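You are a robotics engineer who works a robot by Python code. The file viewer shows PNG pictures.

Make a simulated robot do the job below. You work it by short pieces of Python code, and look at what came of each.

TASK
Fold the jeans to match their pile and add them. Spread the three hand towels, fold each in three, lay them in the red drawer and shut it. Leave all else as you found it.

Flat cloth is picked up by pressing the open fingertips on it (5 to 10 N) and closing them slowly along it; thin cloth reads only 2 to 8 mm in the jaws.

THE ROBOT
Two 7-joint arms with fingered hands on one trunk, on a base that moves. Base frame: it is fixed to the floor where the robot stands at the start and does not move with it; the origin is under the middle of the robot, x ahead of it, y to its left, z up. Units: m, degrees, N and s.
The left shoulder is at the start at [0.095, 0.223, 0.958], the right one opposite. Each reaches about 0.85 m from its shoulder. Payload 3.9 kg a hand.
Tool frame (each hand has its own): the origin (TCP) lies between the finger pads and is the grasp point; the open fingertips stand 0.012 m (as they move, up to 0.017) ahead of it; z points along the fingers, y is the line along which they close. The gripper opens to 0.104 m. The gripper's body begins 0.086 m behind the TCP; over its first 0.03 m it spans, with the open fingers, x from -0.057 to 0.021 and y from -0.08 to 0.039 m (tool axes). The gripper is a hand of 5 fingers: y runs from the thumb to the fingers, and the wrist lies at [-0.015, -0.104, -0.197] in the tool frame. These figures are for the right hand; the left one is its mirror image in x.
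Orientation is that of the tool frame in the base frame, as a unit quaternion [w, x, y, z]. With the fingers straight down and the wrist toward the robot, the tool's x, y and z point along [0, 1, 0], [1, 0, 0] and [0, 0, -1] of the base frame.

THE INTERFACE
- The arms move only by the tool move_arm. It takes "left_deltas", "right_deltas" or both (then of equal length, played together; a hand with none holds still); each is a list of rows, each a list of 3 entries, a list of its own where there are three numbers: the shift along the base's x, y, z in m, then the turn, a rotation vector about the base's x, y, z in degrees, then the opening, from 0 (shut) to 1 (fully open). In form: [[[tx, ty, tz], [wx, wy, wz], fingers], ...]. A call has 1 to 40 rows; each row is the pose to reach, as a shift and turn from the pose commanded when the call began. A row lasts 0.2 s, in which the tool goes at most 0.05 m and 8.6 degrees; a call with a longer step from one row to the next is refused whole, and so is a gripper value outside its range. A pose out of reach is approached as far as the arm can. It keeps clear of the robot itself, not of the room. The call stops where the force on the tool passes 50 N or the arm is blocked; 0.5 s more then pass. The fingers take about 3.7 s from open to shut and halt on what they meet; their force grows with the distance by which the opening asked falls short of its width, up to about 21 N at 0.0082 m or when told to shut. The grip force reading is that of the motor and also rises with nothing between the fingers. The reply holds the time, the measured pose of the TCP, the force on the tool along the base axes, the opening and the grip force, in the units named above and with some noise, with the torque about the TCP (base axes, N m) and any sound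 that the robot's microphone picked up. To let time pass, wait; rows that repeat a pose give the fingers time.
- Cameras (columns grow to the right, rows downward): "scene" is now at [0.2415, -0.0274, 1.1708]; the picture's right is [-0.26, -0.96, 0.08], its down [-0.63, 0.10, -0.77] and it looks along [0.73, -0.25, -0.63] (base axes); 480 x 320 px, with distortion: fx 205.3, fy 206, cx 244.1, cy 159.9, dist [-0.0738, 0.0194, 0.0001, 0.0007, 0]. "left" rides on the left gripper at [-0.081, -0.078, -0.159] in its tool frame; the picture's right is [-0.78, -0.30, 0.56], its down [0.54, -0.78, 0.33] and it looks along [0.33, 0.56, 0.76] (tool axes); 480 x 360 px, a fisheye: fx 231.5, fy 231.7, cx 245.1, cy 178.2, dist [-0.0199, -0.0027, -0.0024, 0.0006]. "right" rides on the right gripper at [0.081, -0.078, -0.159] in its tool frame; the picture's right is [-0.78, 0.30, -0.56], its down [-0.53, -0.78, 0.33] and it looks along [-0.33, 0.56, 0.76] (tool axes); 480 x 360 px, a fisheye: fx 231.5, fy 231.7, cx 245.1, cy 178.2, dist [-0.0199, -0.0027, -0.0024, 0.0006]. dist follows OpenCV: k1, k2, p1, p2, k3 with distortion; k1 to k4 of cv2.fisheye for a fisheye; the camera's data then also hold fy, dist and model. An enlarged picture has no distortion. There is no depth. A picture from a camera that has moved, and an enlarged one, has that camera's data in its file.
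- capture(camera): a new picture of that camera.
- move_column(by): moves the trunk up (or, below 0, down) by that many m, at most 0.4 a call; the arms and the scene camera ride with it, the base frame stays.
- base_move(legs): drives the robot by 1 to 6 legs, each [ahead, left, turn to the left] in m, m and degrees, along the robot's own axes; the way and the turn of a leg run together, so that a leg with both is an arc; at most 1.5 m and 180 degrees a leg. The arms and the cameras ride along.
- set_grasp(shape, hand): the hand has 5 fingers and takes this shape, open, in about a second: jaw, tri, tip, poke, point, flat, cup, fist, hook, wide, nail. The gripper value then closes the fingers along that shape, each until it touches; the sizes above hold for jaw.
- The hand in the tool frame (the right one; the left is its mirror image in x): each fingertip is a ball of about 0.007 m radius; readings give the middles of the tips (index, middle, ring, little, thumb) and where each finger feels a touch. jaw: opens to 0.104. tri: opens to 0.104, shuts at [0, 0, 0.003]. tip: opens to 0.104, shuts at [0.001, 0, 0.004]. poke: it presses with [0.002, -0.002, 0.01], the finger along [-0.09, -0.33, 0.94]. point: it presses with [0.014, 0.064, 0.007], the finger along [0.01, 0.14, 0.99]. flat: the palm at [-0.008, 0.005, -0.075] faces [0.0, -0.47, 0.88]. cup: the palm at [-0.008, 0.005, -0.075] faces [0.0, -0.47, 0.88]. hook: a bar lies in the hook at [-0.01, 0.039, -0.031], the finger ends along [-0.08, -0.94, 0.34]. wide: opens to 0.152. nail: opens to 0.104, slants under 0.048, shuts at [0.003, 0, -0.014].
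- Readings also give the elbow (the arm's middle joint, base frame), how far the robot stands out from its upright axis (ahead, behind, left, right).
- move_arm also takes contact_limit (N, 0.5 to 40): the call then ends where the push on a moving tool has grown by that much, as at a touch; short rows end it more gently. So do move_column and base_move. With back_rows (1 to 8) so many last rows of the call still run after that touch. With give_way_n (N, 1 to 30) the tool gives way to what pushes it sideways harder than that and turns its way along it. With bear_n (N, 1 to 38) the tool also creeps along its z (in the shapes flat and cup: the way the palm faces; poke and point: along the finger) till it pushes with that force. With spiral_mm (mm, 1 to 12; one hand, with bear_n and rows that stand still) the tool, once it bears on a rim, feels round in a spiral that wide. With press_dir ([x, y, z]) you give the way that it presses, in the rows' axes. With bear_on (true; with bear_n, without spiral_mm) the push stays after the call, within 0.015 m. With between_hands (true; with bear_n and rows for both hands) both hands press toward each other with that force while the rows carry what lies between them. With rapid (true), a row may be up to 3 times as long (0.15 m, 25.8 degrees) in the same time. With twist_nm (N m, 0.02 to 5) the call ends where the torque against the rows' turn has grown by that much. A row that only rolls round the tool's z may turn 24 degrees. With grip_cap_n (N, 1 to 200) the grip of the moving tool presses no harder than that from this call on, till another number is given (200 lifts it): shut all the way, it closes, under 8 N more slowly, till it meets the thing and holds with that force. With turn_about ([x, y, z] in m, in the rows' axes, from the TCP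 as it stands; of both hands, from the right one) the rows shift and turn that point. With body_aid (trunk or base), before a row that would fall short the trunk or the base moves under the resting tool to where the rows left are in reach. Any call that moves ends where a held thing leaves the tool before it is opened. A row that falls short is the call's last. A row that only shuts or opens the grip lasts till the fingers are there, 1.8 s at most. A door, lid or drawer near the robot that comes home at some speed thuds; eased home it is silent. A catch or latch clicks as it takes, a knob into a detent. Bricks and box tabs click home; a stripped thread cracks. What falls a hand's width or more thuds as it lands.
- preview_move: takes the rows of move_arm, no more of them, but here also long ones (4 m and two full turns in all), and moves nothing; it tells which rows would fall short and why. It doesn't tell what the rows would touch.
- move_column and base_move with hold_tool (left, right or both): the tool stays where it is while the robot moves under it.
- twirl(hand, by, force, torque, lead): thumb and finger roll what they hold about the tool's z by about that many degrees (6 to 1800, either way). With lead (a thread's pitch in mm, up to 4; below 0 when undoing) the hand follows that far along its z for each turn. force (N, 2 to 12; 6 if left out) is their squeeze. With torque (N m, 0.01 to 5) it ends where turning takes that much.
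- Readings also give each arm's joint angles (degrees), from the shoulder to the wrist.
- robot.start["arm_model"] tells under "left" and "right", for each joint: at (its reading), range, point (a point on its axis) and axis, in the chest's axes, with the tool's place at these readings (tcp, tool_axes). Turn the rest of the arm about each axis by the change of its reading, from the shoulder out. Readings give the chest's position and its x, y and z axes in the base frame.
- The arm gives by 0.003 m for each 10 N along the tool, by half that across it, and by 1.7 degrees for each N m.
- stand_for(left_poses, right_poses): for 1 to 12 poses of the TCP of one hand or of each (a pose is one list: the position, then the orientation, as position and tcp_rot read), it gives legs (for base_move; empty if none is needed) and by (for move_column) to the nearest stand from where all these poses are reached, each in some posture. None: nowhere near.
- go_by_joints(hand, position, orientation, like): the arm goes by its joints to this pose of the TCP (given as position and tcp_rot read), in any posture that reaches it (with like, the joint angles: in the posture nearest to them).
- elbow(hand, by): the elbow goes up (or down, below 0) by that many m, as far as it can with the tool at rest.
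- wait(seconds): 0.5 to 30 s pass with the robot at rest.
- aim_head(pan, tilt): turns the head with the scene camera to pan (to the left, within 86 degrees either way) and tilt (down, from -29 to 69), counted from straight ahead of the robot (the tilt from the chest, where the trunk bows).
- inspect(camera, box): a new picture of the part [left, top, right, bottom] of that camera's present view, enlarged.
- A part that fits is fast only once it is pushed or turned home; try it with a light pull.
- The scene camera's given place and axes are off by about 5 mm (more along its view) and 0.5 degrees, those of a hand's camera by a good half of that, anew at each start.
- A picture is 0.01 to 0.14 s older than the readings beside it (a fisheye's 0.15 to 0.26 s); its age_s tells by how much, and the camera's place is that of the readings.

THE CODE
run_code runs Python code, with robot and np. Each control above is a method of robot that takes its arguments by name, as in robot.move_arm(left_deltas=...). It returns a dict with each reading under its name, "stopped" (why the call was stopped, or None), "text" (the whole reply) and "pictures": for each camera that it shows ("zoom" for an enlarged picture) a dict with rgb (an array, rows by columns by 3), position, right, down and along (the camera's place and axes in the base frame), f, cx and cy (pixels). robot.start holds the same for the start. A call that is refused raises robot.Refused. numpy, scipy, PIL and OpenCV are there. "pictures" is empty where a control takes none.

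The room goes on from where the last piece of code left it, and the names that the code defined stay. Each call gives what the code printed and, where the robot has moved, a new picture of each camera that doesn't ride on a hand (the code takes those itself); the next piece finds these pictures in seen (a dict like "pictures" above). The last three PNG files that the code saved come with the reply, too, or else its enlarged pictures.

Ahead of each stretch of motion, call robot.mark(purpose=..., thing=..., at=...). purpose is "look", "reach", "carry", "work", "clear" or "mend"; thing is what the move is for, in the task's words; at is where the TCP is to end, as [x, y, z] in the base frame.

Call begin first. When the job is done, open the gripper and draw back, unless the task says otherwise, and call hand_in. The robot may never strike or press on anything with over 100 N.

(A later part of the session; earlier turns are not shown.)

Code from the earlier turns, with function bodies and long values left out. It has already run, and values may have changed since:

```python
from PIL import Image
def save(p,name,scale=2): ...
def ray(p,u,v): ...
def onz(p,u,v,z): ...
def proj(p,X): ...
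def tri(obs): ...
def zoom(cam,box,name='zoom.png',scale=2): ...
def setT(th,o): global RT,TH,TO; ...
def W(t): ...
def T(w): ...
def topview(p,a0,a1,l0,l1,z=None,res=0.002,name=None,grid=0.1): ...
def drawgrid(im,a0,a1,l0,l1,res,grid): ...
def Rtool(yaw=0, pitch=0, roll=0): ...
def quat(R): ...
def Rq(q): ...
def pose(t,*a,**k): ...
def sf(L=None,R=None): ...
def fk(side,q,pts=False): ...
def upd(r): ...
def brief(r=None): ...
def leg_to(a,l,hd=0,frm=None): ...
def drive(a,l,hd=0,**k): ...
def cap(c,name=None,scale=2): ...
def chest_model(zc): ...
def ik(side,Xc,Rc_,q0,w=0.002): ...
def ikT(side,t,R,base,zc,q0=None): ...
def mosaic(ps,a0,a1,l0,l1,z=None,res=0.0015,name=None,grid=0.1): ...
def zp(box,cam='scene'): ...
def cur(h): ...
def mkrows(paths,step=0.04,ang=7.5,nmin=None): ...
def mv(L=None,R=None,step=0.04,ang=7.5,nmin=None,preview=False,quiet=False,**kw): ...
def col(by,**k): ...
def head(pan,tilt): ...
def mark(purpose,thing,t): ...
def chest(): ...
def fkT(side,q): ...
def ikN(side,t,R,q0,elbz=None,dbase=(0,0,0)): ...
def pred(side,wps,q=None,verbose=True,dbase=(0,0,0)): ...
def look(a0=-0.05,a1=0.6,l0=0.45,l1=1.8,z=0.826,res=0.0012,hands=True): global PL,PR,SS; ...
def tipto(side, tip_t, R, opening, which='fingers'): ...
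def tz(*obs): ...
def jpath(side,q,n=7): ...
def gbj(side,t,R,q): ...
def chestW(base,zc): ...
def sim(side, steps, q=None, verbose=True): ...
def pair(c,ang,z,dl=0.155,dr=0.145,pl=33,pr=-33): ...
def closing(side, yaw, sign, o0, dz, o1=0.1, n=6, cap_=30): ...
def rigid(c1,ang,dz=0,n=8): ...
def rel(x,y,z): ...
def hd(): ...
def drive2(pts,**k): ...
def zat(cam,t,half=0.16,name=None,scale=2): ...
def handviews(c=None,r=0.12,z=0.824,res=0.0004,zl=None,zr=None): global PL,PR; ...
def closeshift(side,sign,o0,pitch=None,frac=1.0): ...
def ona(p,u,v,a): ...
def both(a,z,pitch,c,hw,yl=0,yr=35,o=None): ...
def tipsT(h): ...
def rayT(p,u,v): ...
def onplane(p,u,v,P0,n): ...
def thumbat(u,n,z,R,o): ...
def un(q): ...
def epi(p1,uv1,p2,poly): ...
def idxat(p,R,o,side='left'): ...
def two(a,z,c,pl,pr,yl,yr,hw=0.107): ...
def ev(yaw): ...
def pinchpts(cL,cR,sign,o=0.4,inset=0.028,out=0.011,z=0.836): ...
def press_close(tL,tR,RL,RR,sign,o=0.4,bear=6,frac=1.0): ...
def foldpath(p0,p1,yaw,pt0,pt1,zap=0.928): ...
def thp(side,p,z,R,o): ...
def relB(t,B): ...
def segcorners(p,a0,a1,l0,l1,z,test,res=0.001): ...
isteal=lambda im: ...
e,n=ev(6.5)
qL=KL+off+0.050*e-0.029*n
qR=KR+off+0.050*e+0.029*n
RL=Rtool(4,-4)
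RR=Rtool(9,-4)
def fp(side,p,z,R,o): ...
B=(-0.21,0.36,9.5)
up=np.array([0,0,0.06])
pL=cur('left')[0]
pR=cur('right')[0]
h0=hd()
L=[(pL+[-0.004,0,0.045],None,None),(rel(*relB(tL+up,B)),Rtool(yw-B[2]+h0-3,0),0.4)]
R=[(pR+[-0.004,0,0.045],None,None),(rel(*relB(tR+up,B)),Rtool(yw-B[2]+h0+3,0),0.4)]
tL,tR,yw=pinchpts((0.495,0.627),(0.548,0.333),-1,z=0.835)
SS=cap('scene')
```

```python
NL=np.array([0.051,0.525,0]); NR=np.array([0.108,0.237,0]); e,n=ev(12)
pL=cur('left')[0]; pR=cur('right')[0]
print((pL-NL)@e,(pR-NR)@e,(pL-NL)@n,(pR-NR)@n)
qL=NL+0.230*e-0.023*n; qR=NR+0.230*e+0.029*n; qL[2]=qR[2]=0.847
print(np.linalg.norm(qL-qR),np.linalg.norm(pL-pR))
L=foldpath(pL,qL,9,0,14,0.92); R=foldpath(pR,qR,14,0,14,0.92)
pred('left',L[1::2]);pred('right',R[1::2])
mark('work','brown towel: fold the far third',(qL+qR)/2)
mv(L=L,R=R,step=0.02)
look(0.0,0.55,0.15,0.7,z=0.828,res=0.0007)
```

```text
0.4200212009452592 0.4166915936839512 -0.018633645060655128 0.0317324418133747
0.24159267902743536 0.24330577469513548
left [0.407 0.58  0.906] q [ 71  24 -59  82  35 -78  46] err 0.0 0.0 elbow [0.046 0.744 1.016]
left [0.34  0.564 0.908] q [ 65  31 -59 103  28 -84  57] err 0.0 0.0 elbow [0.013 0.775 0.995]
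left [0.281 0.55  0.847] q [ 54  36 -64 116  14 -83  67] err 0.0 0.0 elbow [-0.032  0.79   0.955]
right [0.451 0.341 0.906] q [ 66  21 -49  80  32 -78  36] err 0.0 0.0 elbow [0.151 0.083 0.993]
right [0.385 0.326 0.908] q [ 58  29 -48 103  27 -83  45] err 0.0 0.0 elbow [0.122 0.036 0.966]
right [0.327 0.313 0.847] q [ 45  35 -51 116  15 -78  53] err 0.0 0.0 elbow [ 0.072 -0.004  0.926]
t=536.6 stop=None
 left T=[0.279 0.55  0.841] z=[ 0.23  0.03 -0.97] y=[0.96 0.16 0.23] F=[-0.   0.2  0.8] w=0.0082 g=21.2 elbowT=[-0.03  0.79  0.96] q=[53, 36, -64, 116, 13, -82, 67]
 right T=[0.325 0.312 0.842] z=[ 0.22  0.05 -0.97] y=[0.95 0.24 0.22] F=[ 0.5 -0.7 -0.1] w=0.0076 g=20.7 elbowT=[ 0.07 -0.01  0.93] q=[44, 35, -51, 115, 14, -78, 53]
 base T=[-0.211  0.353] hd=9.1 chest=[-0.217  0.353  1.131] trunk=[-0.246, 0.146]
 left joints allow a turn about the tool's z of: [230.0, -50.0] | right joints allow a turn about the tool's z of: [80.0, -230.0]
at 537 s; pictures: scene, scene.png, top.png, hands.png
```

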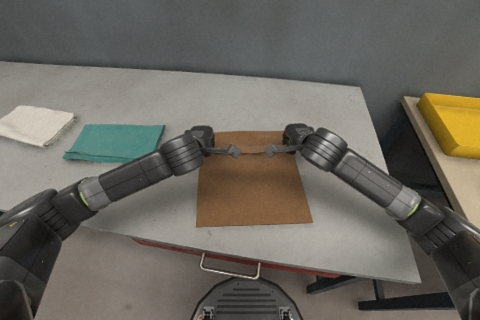

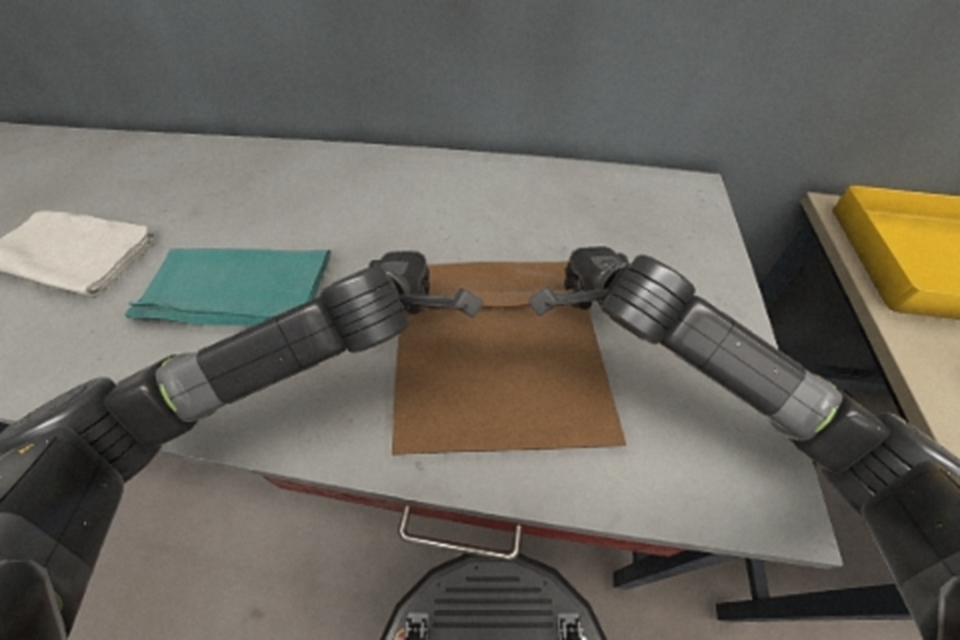

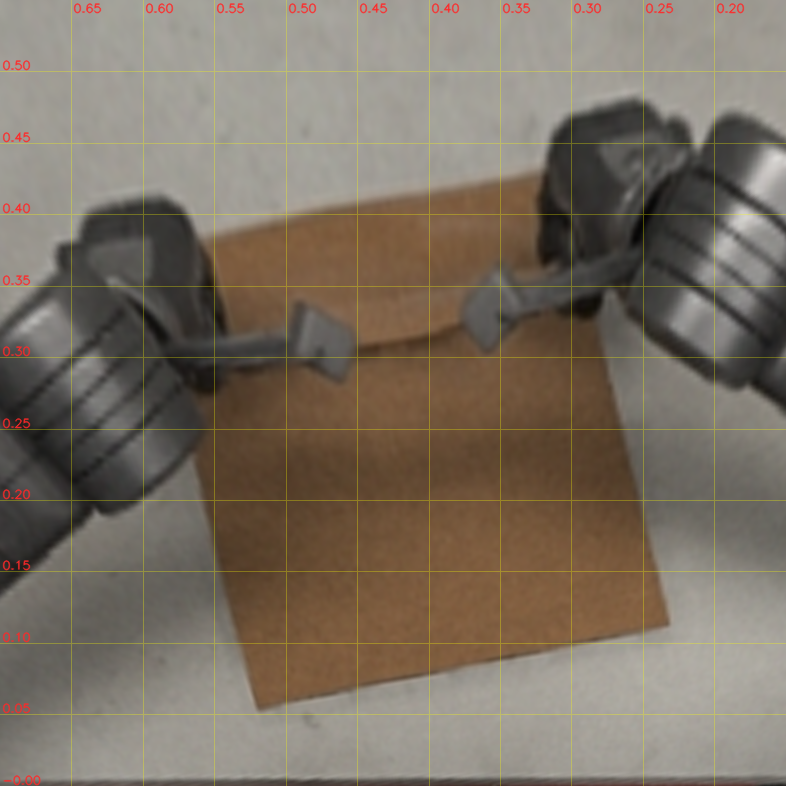

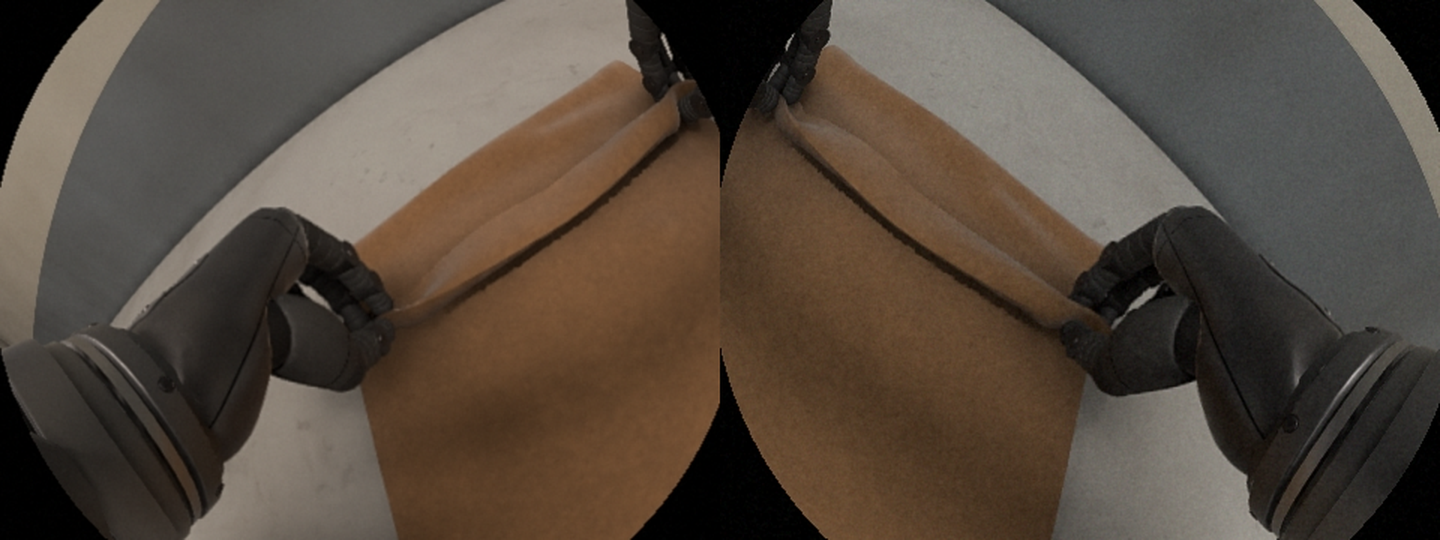

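```python
RL=Rtool(9,-4); RR=Rtool(14,-4)
pL=cur('left')[0]; pR=cur('right')[0]
L=[fp('left',pL+0.034*e,0.835,RL,0.65)]; R=[fp('right',pR+0.034*e,0.835,RR,0.65)]
mark('clear','brown towel',(L[0][0]+R[0][0])/2)
mv(L=L,R=R,nmin=[12])
handviews(zl=0.83,zr=0.83)
```

```text
t=539.4 stop=None
 left T=[0.273 0.549 0.85 ] z=[-0.07 -0.01 -1.  ] y=[ 0.99  0.16 -0.07] F=[0.5 0.1 0. ] w=0.0665 g=0.1 elbowT=[-0.    0.78  0.98] q=[59, 32, -60, 108, 35, -90, 59]
 right T=[0.319 0.313 0.85 ] z=[-0.06 -0.01 -1.  ] y=[ 0.97  0.24 -0.07] F=[-0.2  0.2  0.4] w=0.0697 g=0.0 elbowT=[0.1  0.02 0.94] q=[52, 30, -48, 107, 32, -91, 46]
 base T=[-0.211  0.353] hd=9.1 chest=[-0.216  0.353  1.131] trunk=[-0.246, 0.146]
 left joints allow a turn about the tool's z of: [210.0, -120.0] | right joints allow a turn about the tool's z of: [40.0, -200.0]
at 540 s; pictures: scene, hands.png, t1.png
```

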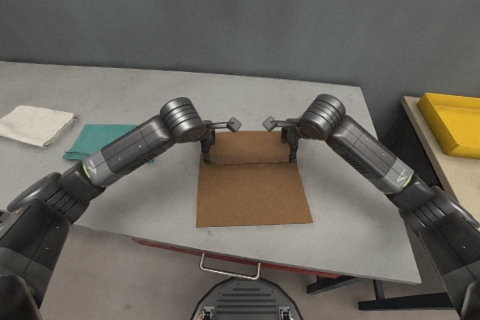

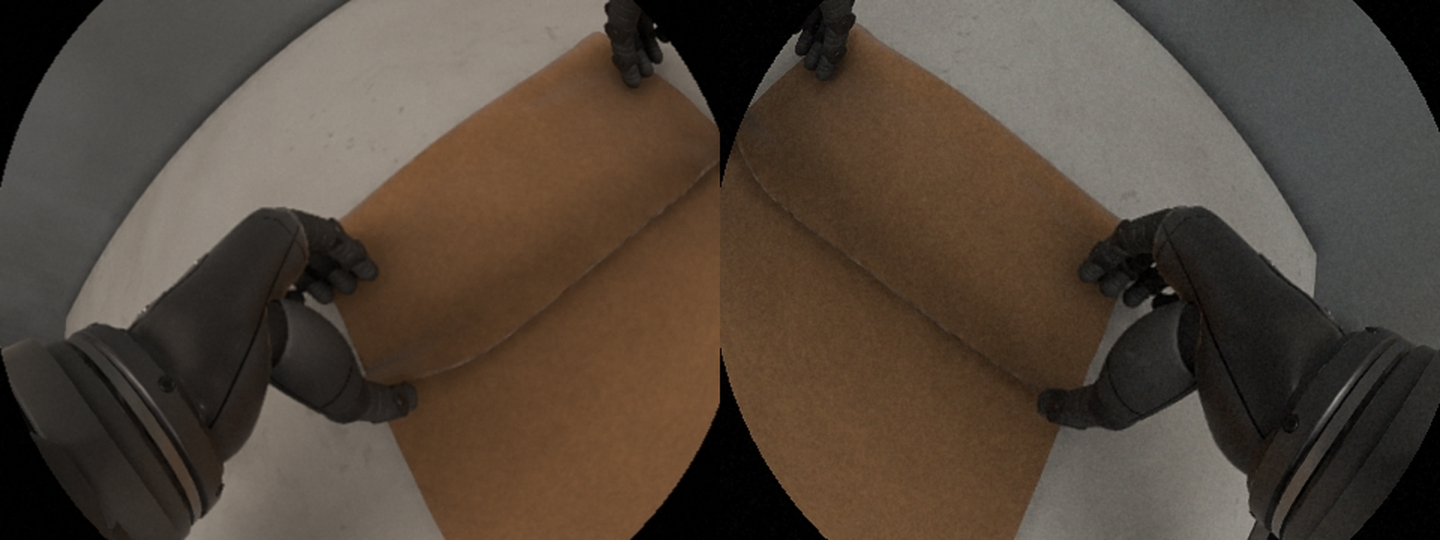

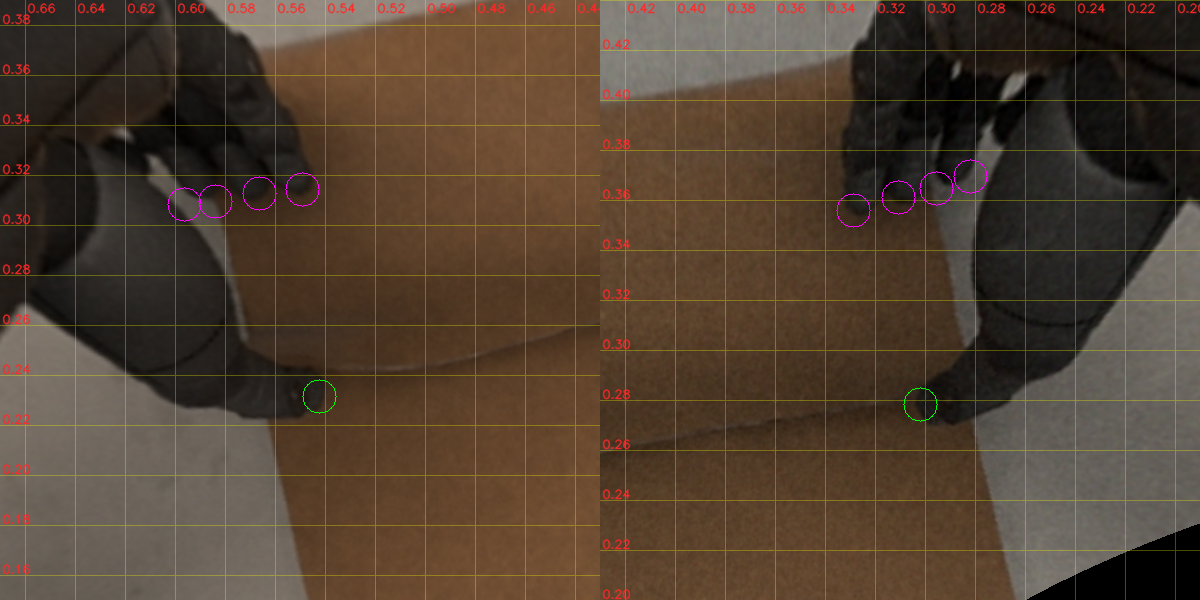

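```python
tL,tR,yw=pinchpts(NL,NR,+1); print(tL,tR,yw)
B=(-0.315,0.315,10)
up=np.array([0,0,0.042]); pL=cur('left')[0]; pR=cur('right')[0]; h0=hd()
L=[(pL-0.025*e+[0,0,0.005],None,None),(rel(*relB(tL+up,B)),Rtool(yw-B[2]+h0-3,0),0.4)]
R=[(pR-0.025*e+[0,0,0.008],None,None),(rel(*relB(tR+up,B)),Rtool(yw-B[2]+h0+3,0),0.4)]
pred('left',L);pred('right',R)
mark('reach','brown towel near corners',(tL+tR)/2)
mv(L=L,R=R,step=0.02,quiet=True)
drive(*B)
SS=cap('scene'); mosaic([SS],0.0,0.55,0.15,0.7,z=0.828,res=0.0007,grid=0.05,name='top.png')
handviews(zl=0.824,zr=0.824)
```

```text
[0.0734 0.5009 0.836 ] [0.1195 0.2678 0.836 ] 11.195111426299976
left [0.249 0.544 0.855] q [ 59  33 -60 113  35 -94  62] err 0.0 0.0 elbow [-0.01   0.783  0.972]
left [0.181 0.533 0.878] q [  57   37  -60  131   32 -101   69] err 0.0 0.0 elbow [-0.029  0.798  0.97 ]
right [0.294 0.307 0.858] q [ 51  32 -48 113  33 -94  49] err 0.0 0.0 elbow [0.097 0.014 0.944]
right [0.223 0.299 0.878] q [  47   36  -49  131   30 -102   58] err 0.0 0.0 elbow [ 0.08  -0.005  0.936]
t=543.2 stop=None
 left T=[0.075 0.5   0.878] z=[-0. -0. -1.] y=[ 0.99  0.14 -0.  ] F=[0.2 0.  0.2] w=0.0418 g=0.0 elbowT=[-0.14  0.76  0.97] q=[57, 37, -60, 131, 32, -101, 69]
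 right T=[0.121 0.266 0.877] z=[ 0.  0. -1.] y=[0.97 0.25 0.  ] F=[-0.1 -0.2  0. ] w=0.0416 g=0.1 elbowT=[-0.02 -0.04  0.94] q=[47, 36, -49, 131, 29, -102, 58]
 base T=[-0.317  0.317] hd=10.0 chest=[-0.32   0.315  1.13 ] trunk=[-0.245, 0.146]
at 543 s; pictures: scene, top.png, hands.png, t1.png
```

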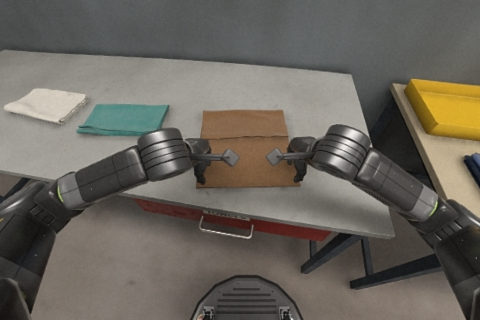

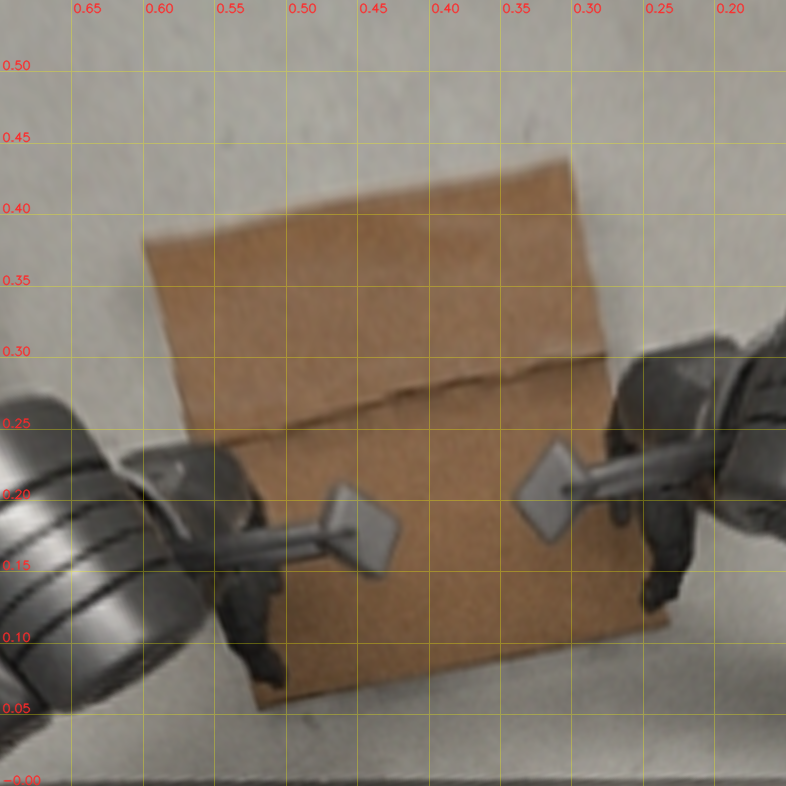

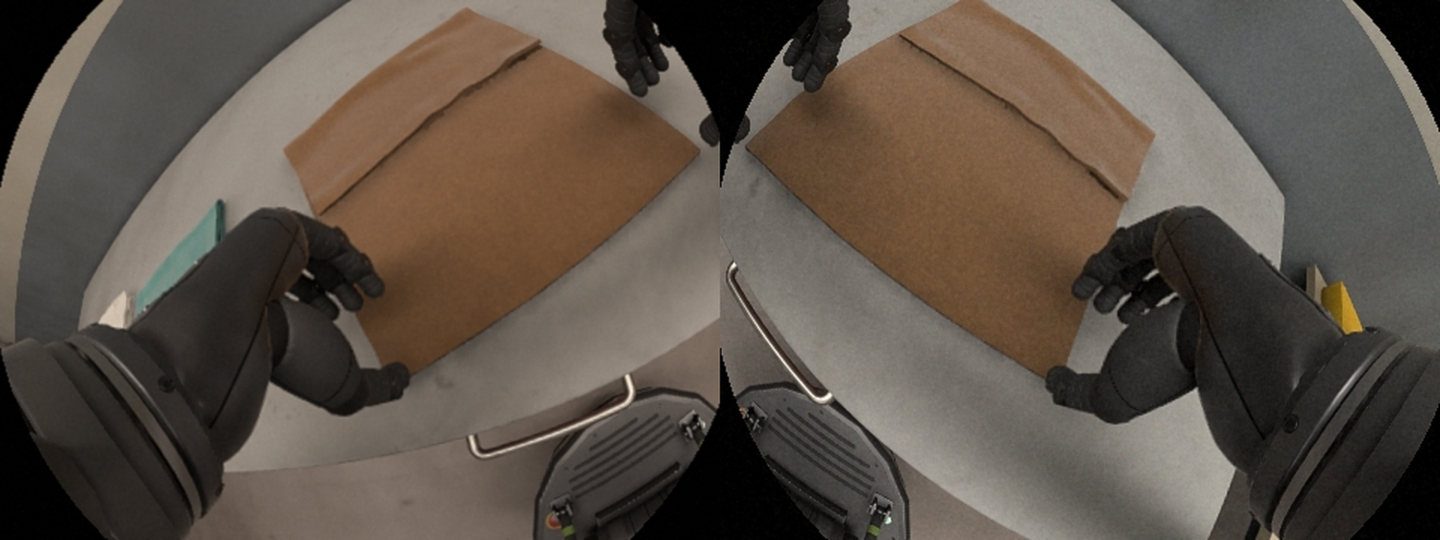

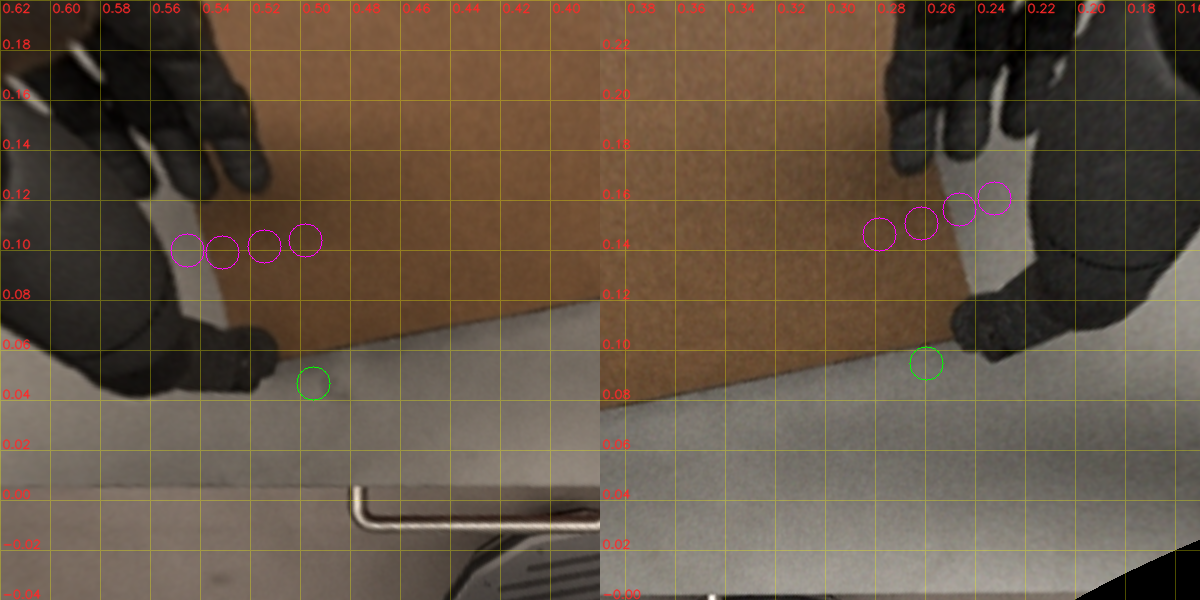

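```python
tL=np.array([0.076,0.500,0.835]); tR=np.array([0.118,0.269,0.835])
press_close(tL,tR,Rtool(8.5,0),Rtool(14,0),+1)
ZL=zat('left',cur('left')[0],0.06,'z2.png'); ZR=zat('right',cur('right')[0],0.06,'z3.png')
SS=cap('scene'); mosaic([SS],0.0,0.55,0.15,0.7,z=0.830,res=0.0007,grid=0.05,name='top.png');
```

```text
contact [0.0757 0.4997 0.8335] [0.1176 0.2692 0.8345] [0.4 0.5 5.7] [ 0.6 -0.4  5. ]
t=548.0 stop=None
 left T=[0.093 0.502 0.833] z=[ 0.01 -0.   -1.  ] y=[0.99 0.15 0.01] F=[-1.4 -0.3  7.3] w=0.0116 g=21.4 elbowT=[-0.15  0.76  0.95] q=[52, 37, -63, 125, 26, -93, 67]
 right T=[0.134 0.273 0.833] z=[ 0.01  0.   -1.  ] y=[0.97 0.25 0.01] F=[-1.3 -1.3  8.2] w=0.0110 g=21.5 elbowT=[-0.03 -0.04  0.92] q=[43, 36, -52, 126, 23, -94, 57]
 base T=[-0.316  0.317] hd=10.0 chest=[-0.322  0.314  1.13 ] trunk=[-0.245, 0.146]
 left joints allow a turn about the tool's z of: [240.0, -30.0] | right joints allow a turn about the tool's z of: [30.0, -240.0]
at 548 s; pictures: scene, z2.png, z3.png, top.png
```

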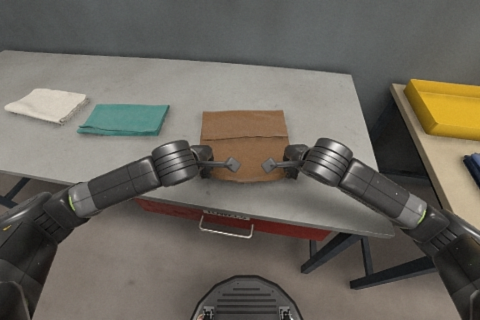

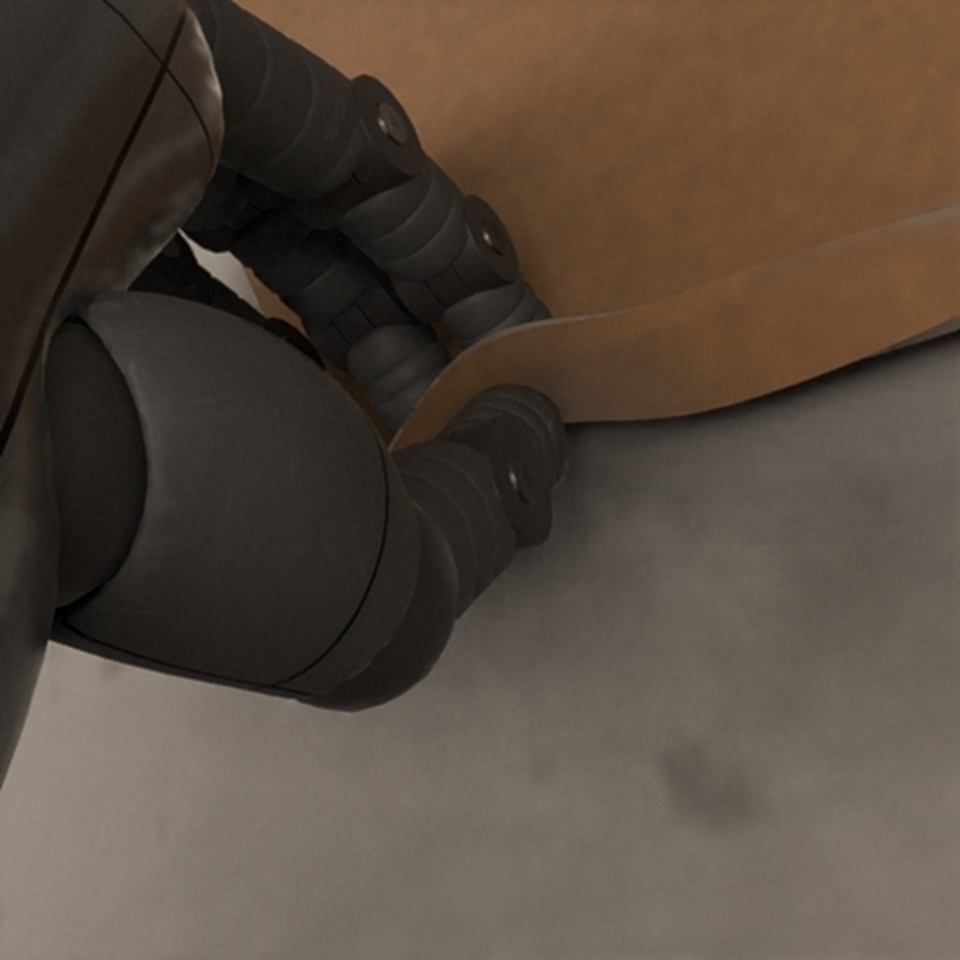

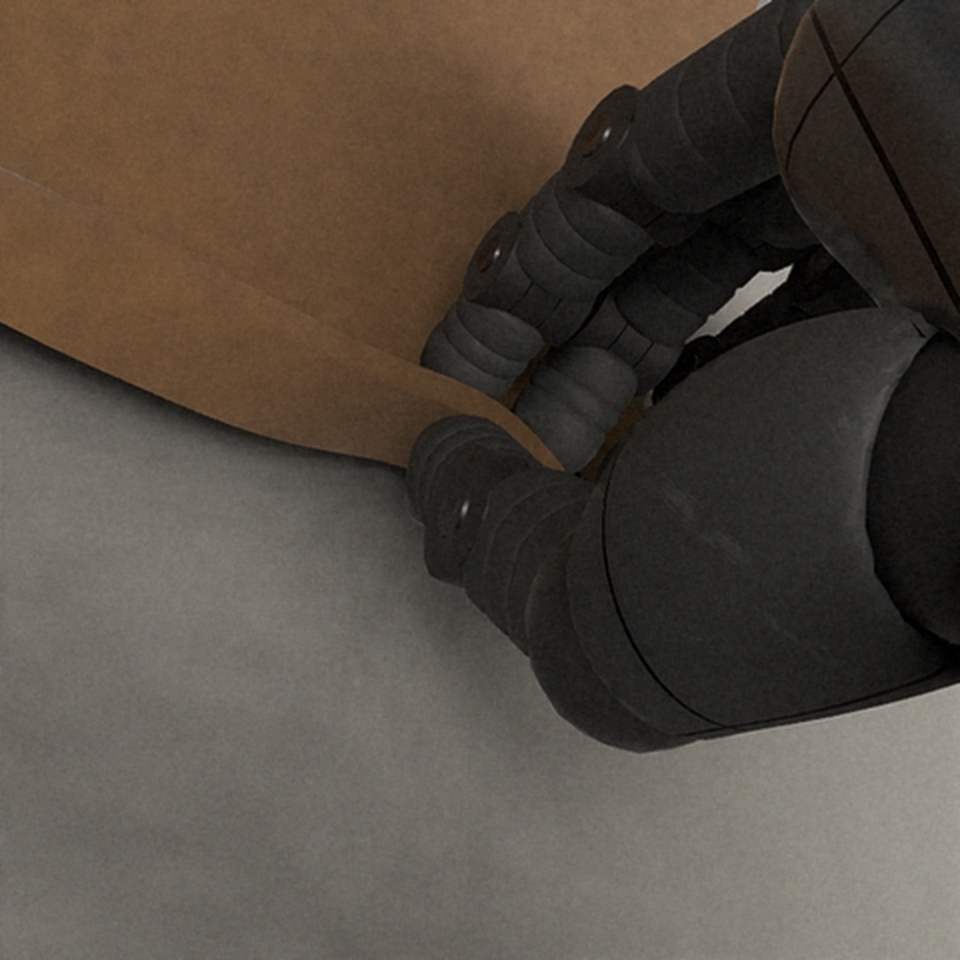

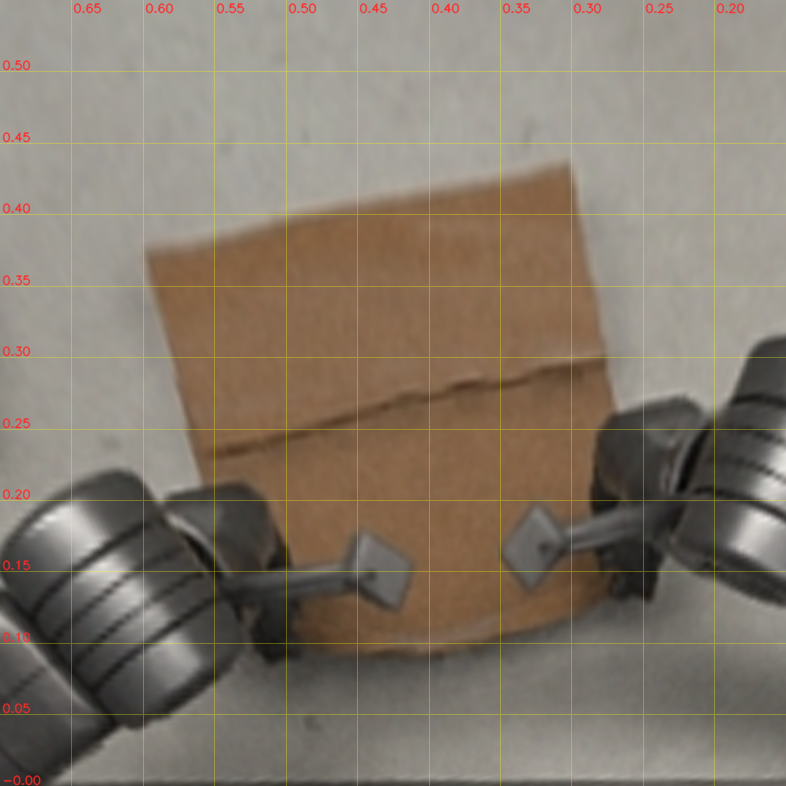

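```python
KL=np.array([0.363,0.602,0]); KR=np.array([0.424,0.305,0]); e,n=ev(11.8)
pL=cur('left')[0]; pR=cur('right')[0]
qL=KL-0.041*e-0.034*n; qR=KR-0.039*e+0.033*n; qL[2]=qR[2]=0.858
print(qL,qR,np.linalg.norm(qL-qR),np.linalg.norm(pL-pR))
L=foldpath(pL,qL,8.5,0,-12,0.94); R=foldpath(pR,qR,14,0,-12,0.94)
pred('left',L[1::2]);pred('right',R[1::2])
r=mv(L=L,R=R,step=0.02,preview=True)
assert 'every row is in reach' in r['text']
mark('work','brown towel: fold the near third',(qL+qR)/2)
mv(L=L,R=R,step=0.02)
SS=cap('scene'); mosaic([SS],0.1,0.55,0.15,0.7,z=0.834,res=0.0007,grid=0.05,name='z1.png');
thL=tipsT('left')[4]; thR=tipsT('right')[4]; print(thL,thR)
L=[thp('left',thL-0.008*e,0.840,Rtool(8.5,6),0.6),thp('left',thL+0.024*e,0.839,Rtool(8.5,10),0.6)]
R=[thp('right',thR-0.008*e,0.840,Rtool(14,6),0.6),thp('right',thR+0.024*e,0.839,Rtool(14,10),0.6)]
mark('clear','brown towel',(L[1][0]+R[1][0])/2)
mv(L=L,R=R,nmin=[11,4])
look(0.1,0.55,0.15,0.7,z=0.834,res=0.0007)
Image.open('z1.png').save('z1.png')
```

```text
[0.3298 0.5603 0.858 ] [0.3791 0.3293 0.858 ] 0.23619988837333827 0.23247825704783665
left [0.169 0.521 0.923] q [ 67  31 -56 108  43 -98  56] err 0.0 0.0 elbow [-0.094  0.742  1.006]
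left [0.254 0.542 0.927] q [ 74  23 -56  82  46 -91  43] err 0.0 0.0 elbow [-0.057  0.706  1.032]
left [0.33  0.56  0.858] q [ 77  11 -57  46  46 -76  27] err 0.0 0.0 elbow [-0.024  0.643  1.041]
right [0.213 0.291 0.923] q [  61   28  -46  108   38 -101   48] err 0.0 0.0 elbow [0.031 0.011 0.976]
right [0.301 0.311 0.927] q [ 70  19 -47  80  40 -94  36] err 0.0 0.0 elbow [0.059 0.064 1.011]
right [0.379 0.329 0.858] q [ 76   6 -49  41  40 -76  21] err 0.0 0.0 elbow [0.068 0.14  1.039]
20 rows: every row is in reach
left fingertips at the last pose, as now bent (base frame): [[0.939, -0.124, 0.847], [0.939, -0.107, 0.848], [0.939, -0.091, 0.852], [0.944, -0.076, 0.863], [0.926, -0.119, 0.855]]
right fingertips at the last pose, as now bent (base frame): [[0.937, -0.348, 0.848], [0.935, -0.365, 0.85], [0.935, -0.381, 0.852], [0.94, -0.396, 0.863], [0.922, -0.352, 0.855]]
t=552.5 stop=None
 left T=[0.331 0.561 0.853] z=[-0.21 -0.03 -0.98] y=[ 0.97  0.14 -0.21] F=[-0.2 -0.4 -0.3] w=0.0072 g=21.2 elbowT=[-0.02  0.65  1.04] q=[76, 11, -56, 48, 45, -76, 27]
 right T=[0.381 0.33  0.854] z=[-0.21 -0.06 -0.98] y=[ 0.95  0.24 -0.22] F=[-0.8  0.7  0.5] w=0.0067 g=20.5 elbowT=[0.07 0.14 1.03] q=[75, 5, -47, 42, 38, -77, 21]
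 base T=[-0.316  0.317] hd=10.0 chest=[-0.317  0.315  1.13 ] trunk=[-0.245, 0.146]
 left joints allow a turn about the tool's z of: [40.0, -40.0] | right joints allow a turn about the tool's z of: [40.0, -30.0]
[0.3294 0.5588 0.8538] [0.3768 0.33   0.8537]
t=556.6 stop=None
 left T=[0.391 0.569 0.856] z=[ 0.17  0.03 -0.99] y=[0.97 0.15 0.17] F=[ 0.7 -0.4  0.2] w=0.0627 g=0.0 elbowT=[-0.04  0.66  1.02] q=[72, 14, -59, 53, 31, -56, 37]
 right T=[0.437 0.344 0.856] z=[ 0.17  0.04 -0.98] y=[0.96 0.24 0.18] F=[-0.  -0.4  0.1] w=0.0617 g=0.0 elbowT=[0.06 0.12 1.  ] q=[69, 9, -50, 50, 26, -55, 30]
 base T=[-0.316  0.317] hd=10.0 chest=[-0.317  0.315  1.13 ] trunk=[-0.245, 0.146]
 left joints allow a turn about the tool's z of: [50.0, -50.0] | right joints allow a turn about the tool's z of: [50.0, -40.0]
at 557 s; pictures: scene, top.png, hands.png, z1.png
```

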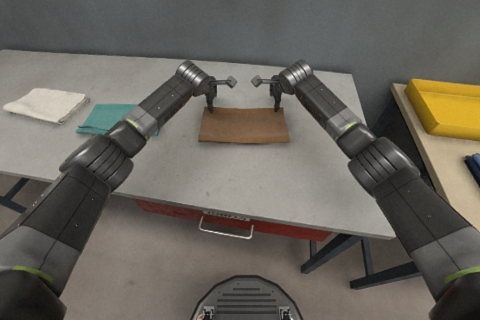

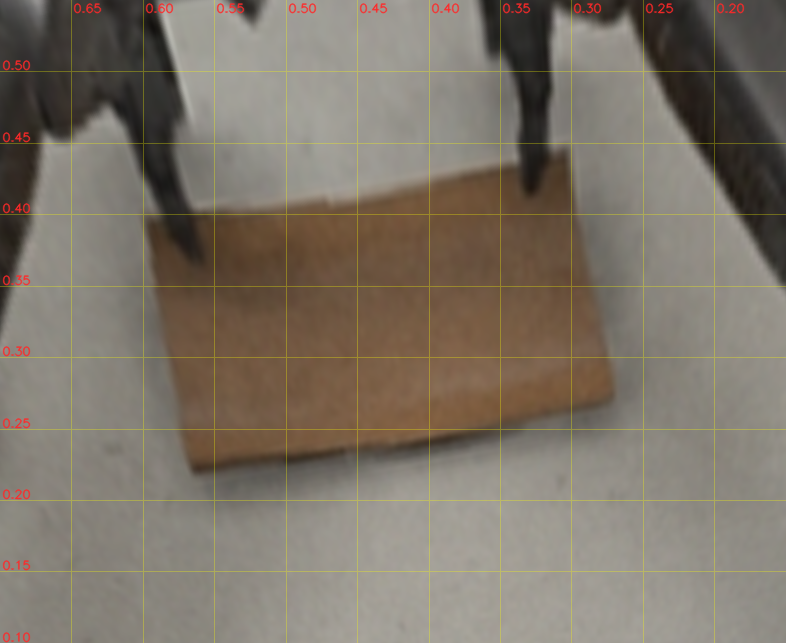

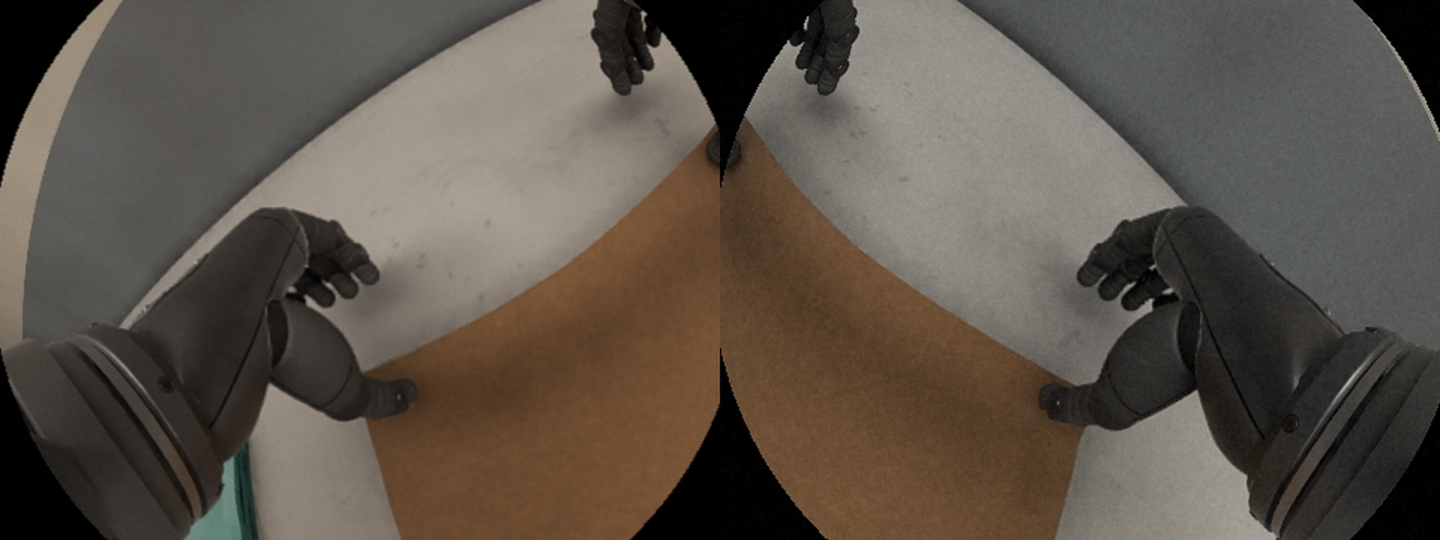

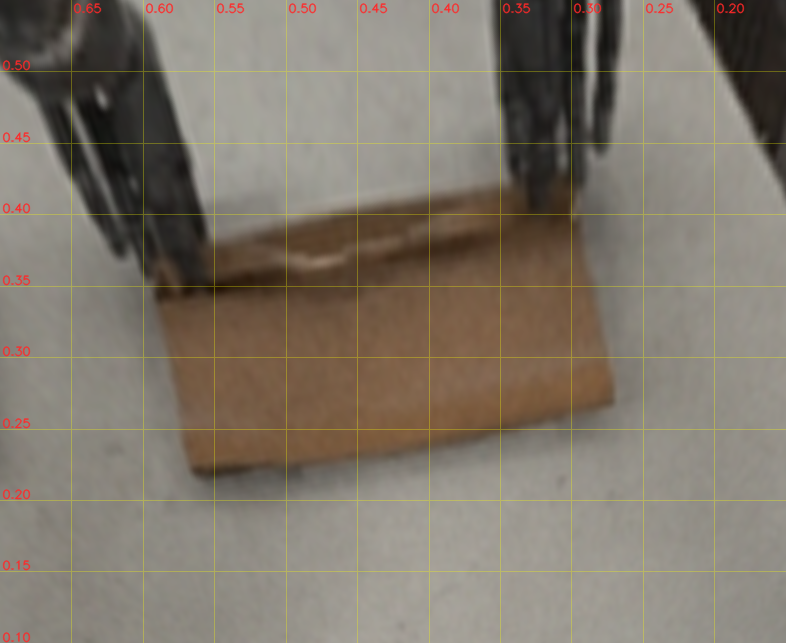

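```python
pL=cur('left')[0]; pR=cur('right')[0]; h0=hd()
L=[(pL+[-0.005,0,0.04],None,None),(rel(0.47,0.17,0.93),Rtool(h0-4,14),0.5)]
R=[(pR+[-0.005,0,0.04],None,None),(rel(0.47,-0.15,0.93),Rtool(h0+2,20),0.5)]
pred('left',L);pred('right',R)
mark('clear','brown towel',rel(0.47,0,0.93))
mv(L=L,R=R,step=0.035)
SS=cap('scene','scene.png')
ZS0=zat('scene',[-0.03,0.43,0.72],0.10,'z1.png'); ZL0=zat('left',[-0.03,0.43,0.72],0.09,'z2.png')
```

```text
left [0.386 0.569 0.897] q [ 75  16 -59  57  33 -61  37] err 0.0 0.0 elbow [-0.033  0.667  1.029]
left [0.117 0.566 0.93 ] q [ 57  50 -54 133  30 -87  62] err 0.0 0.0 elbow [-0.181  0.811  0.999]
right [0.432 0.344 0.896] q [ 72  11 -50  54  28 -61  31] err 0.0 0.0 elbow [0.067 0.112 1.016]
right [0.172 0.251 0.93 ] q [ 45  41 -46 135  15 -92  57] err 0.0 0.0 elbow [-0.029 -0.065  0.942]
t=559.3 stop=None
 left T=[0.115 0.566 0.93 ] z=[ 0.25  0.03 -0.97] y=[0.96 0.1  0.25] F=[-0.  -0.4 -0.1] w=0.0511 g=0.1 elbowT=[-0.18  0.81  1.  ] q=[56, 50, -54, 133, 29, -86, 62]
 right T=[0.171 0.25  0.93 ] z=[ 0.33  0.08 -0.94] y=[0.92 0.19 0.34] F=[ 0.4 -1.1  0.2] w=0.0515 g=0.1 elbowT=[-0.03 -0.07  0.95] q=[46, 41, -47, 135, 15, -92, 58]
 base T=[-0.316  0.317] hd=10.0 chest=[-0.321  0.315  1.131] trunk=[-0.245, 0.146]
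 left joints allow a turn about the tool's z of: [240.0, -90.0] | right joints allow a turn about the tool's z of: [30.0, -250.0]
at 559 s; pictures: scene, scene.png, z1.png, z2.png
```

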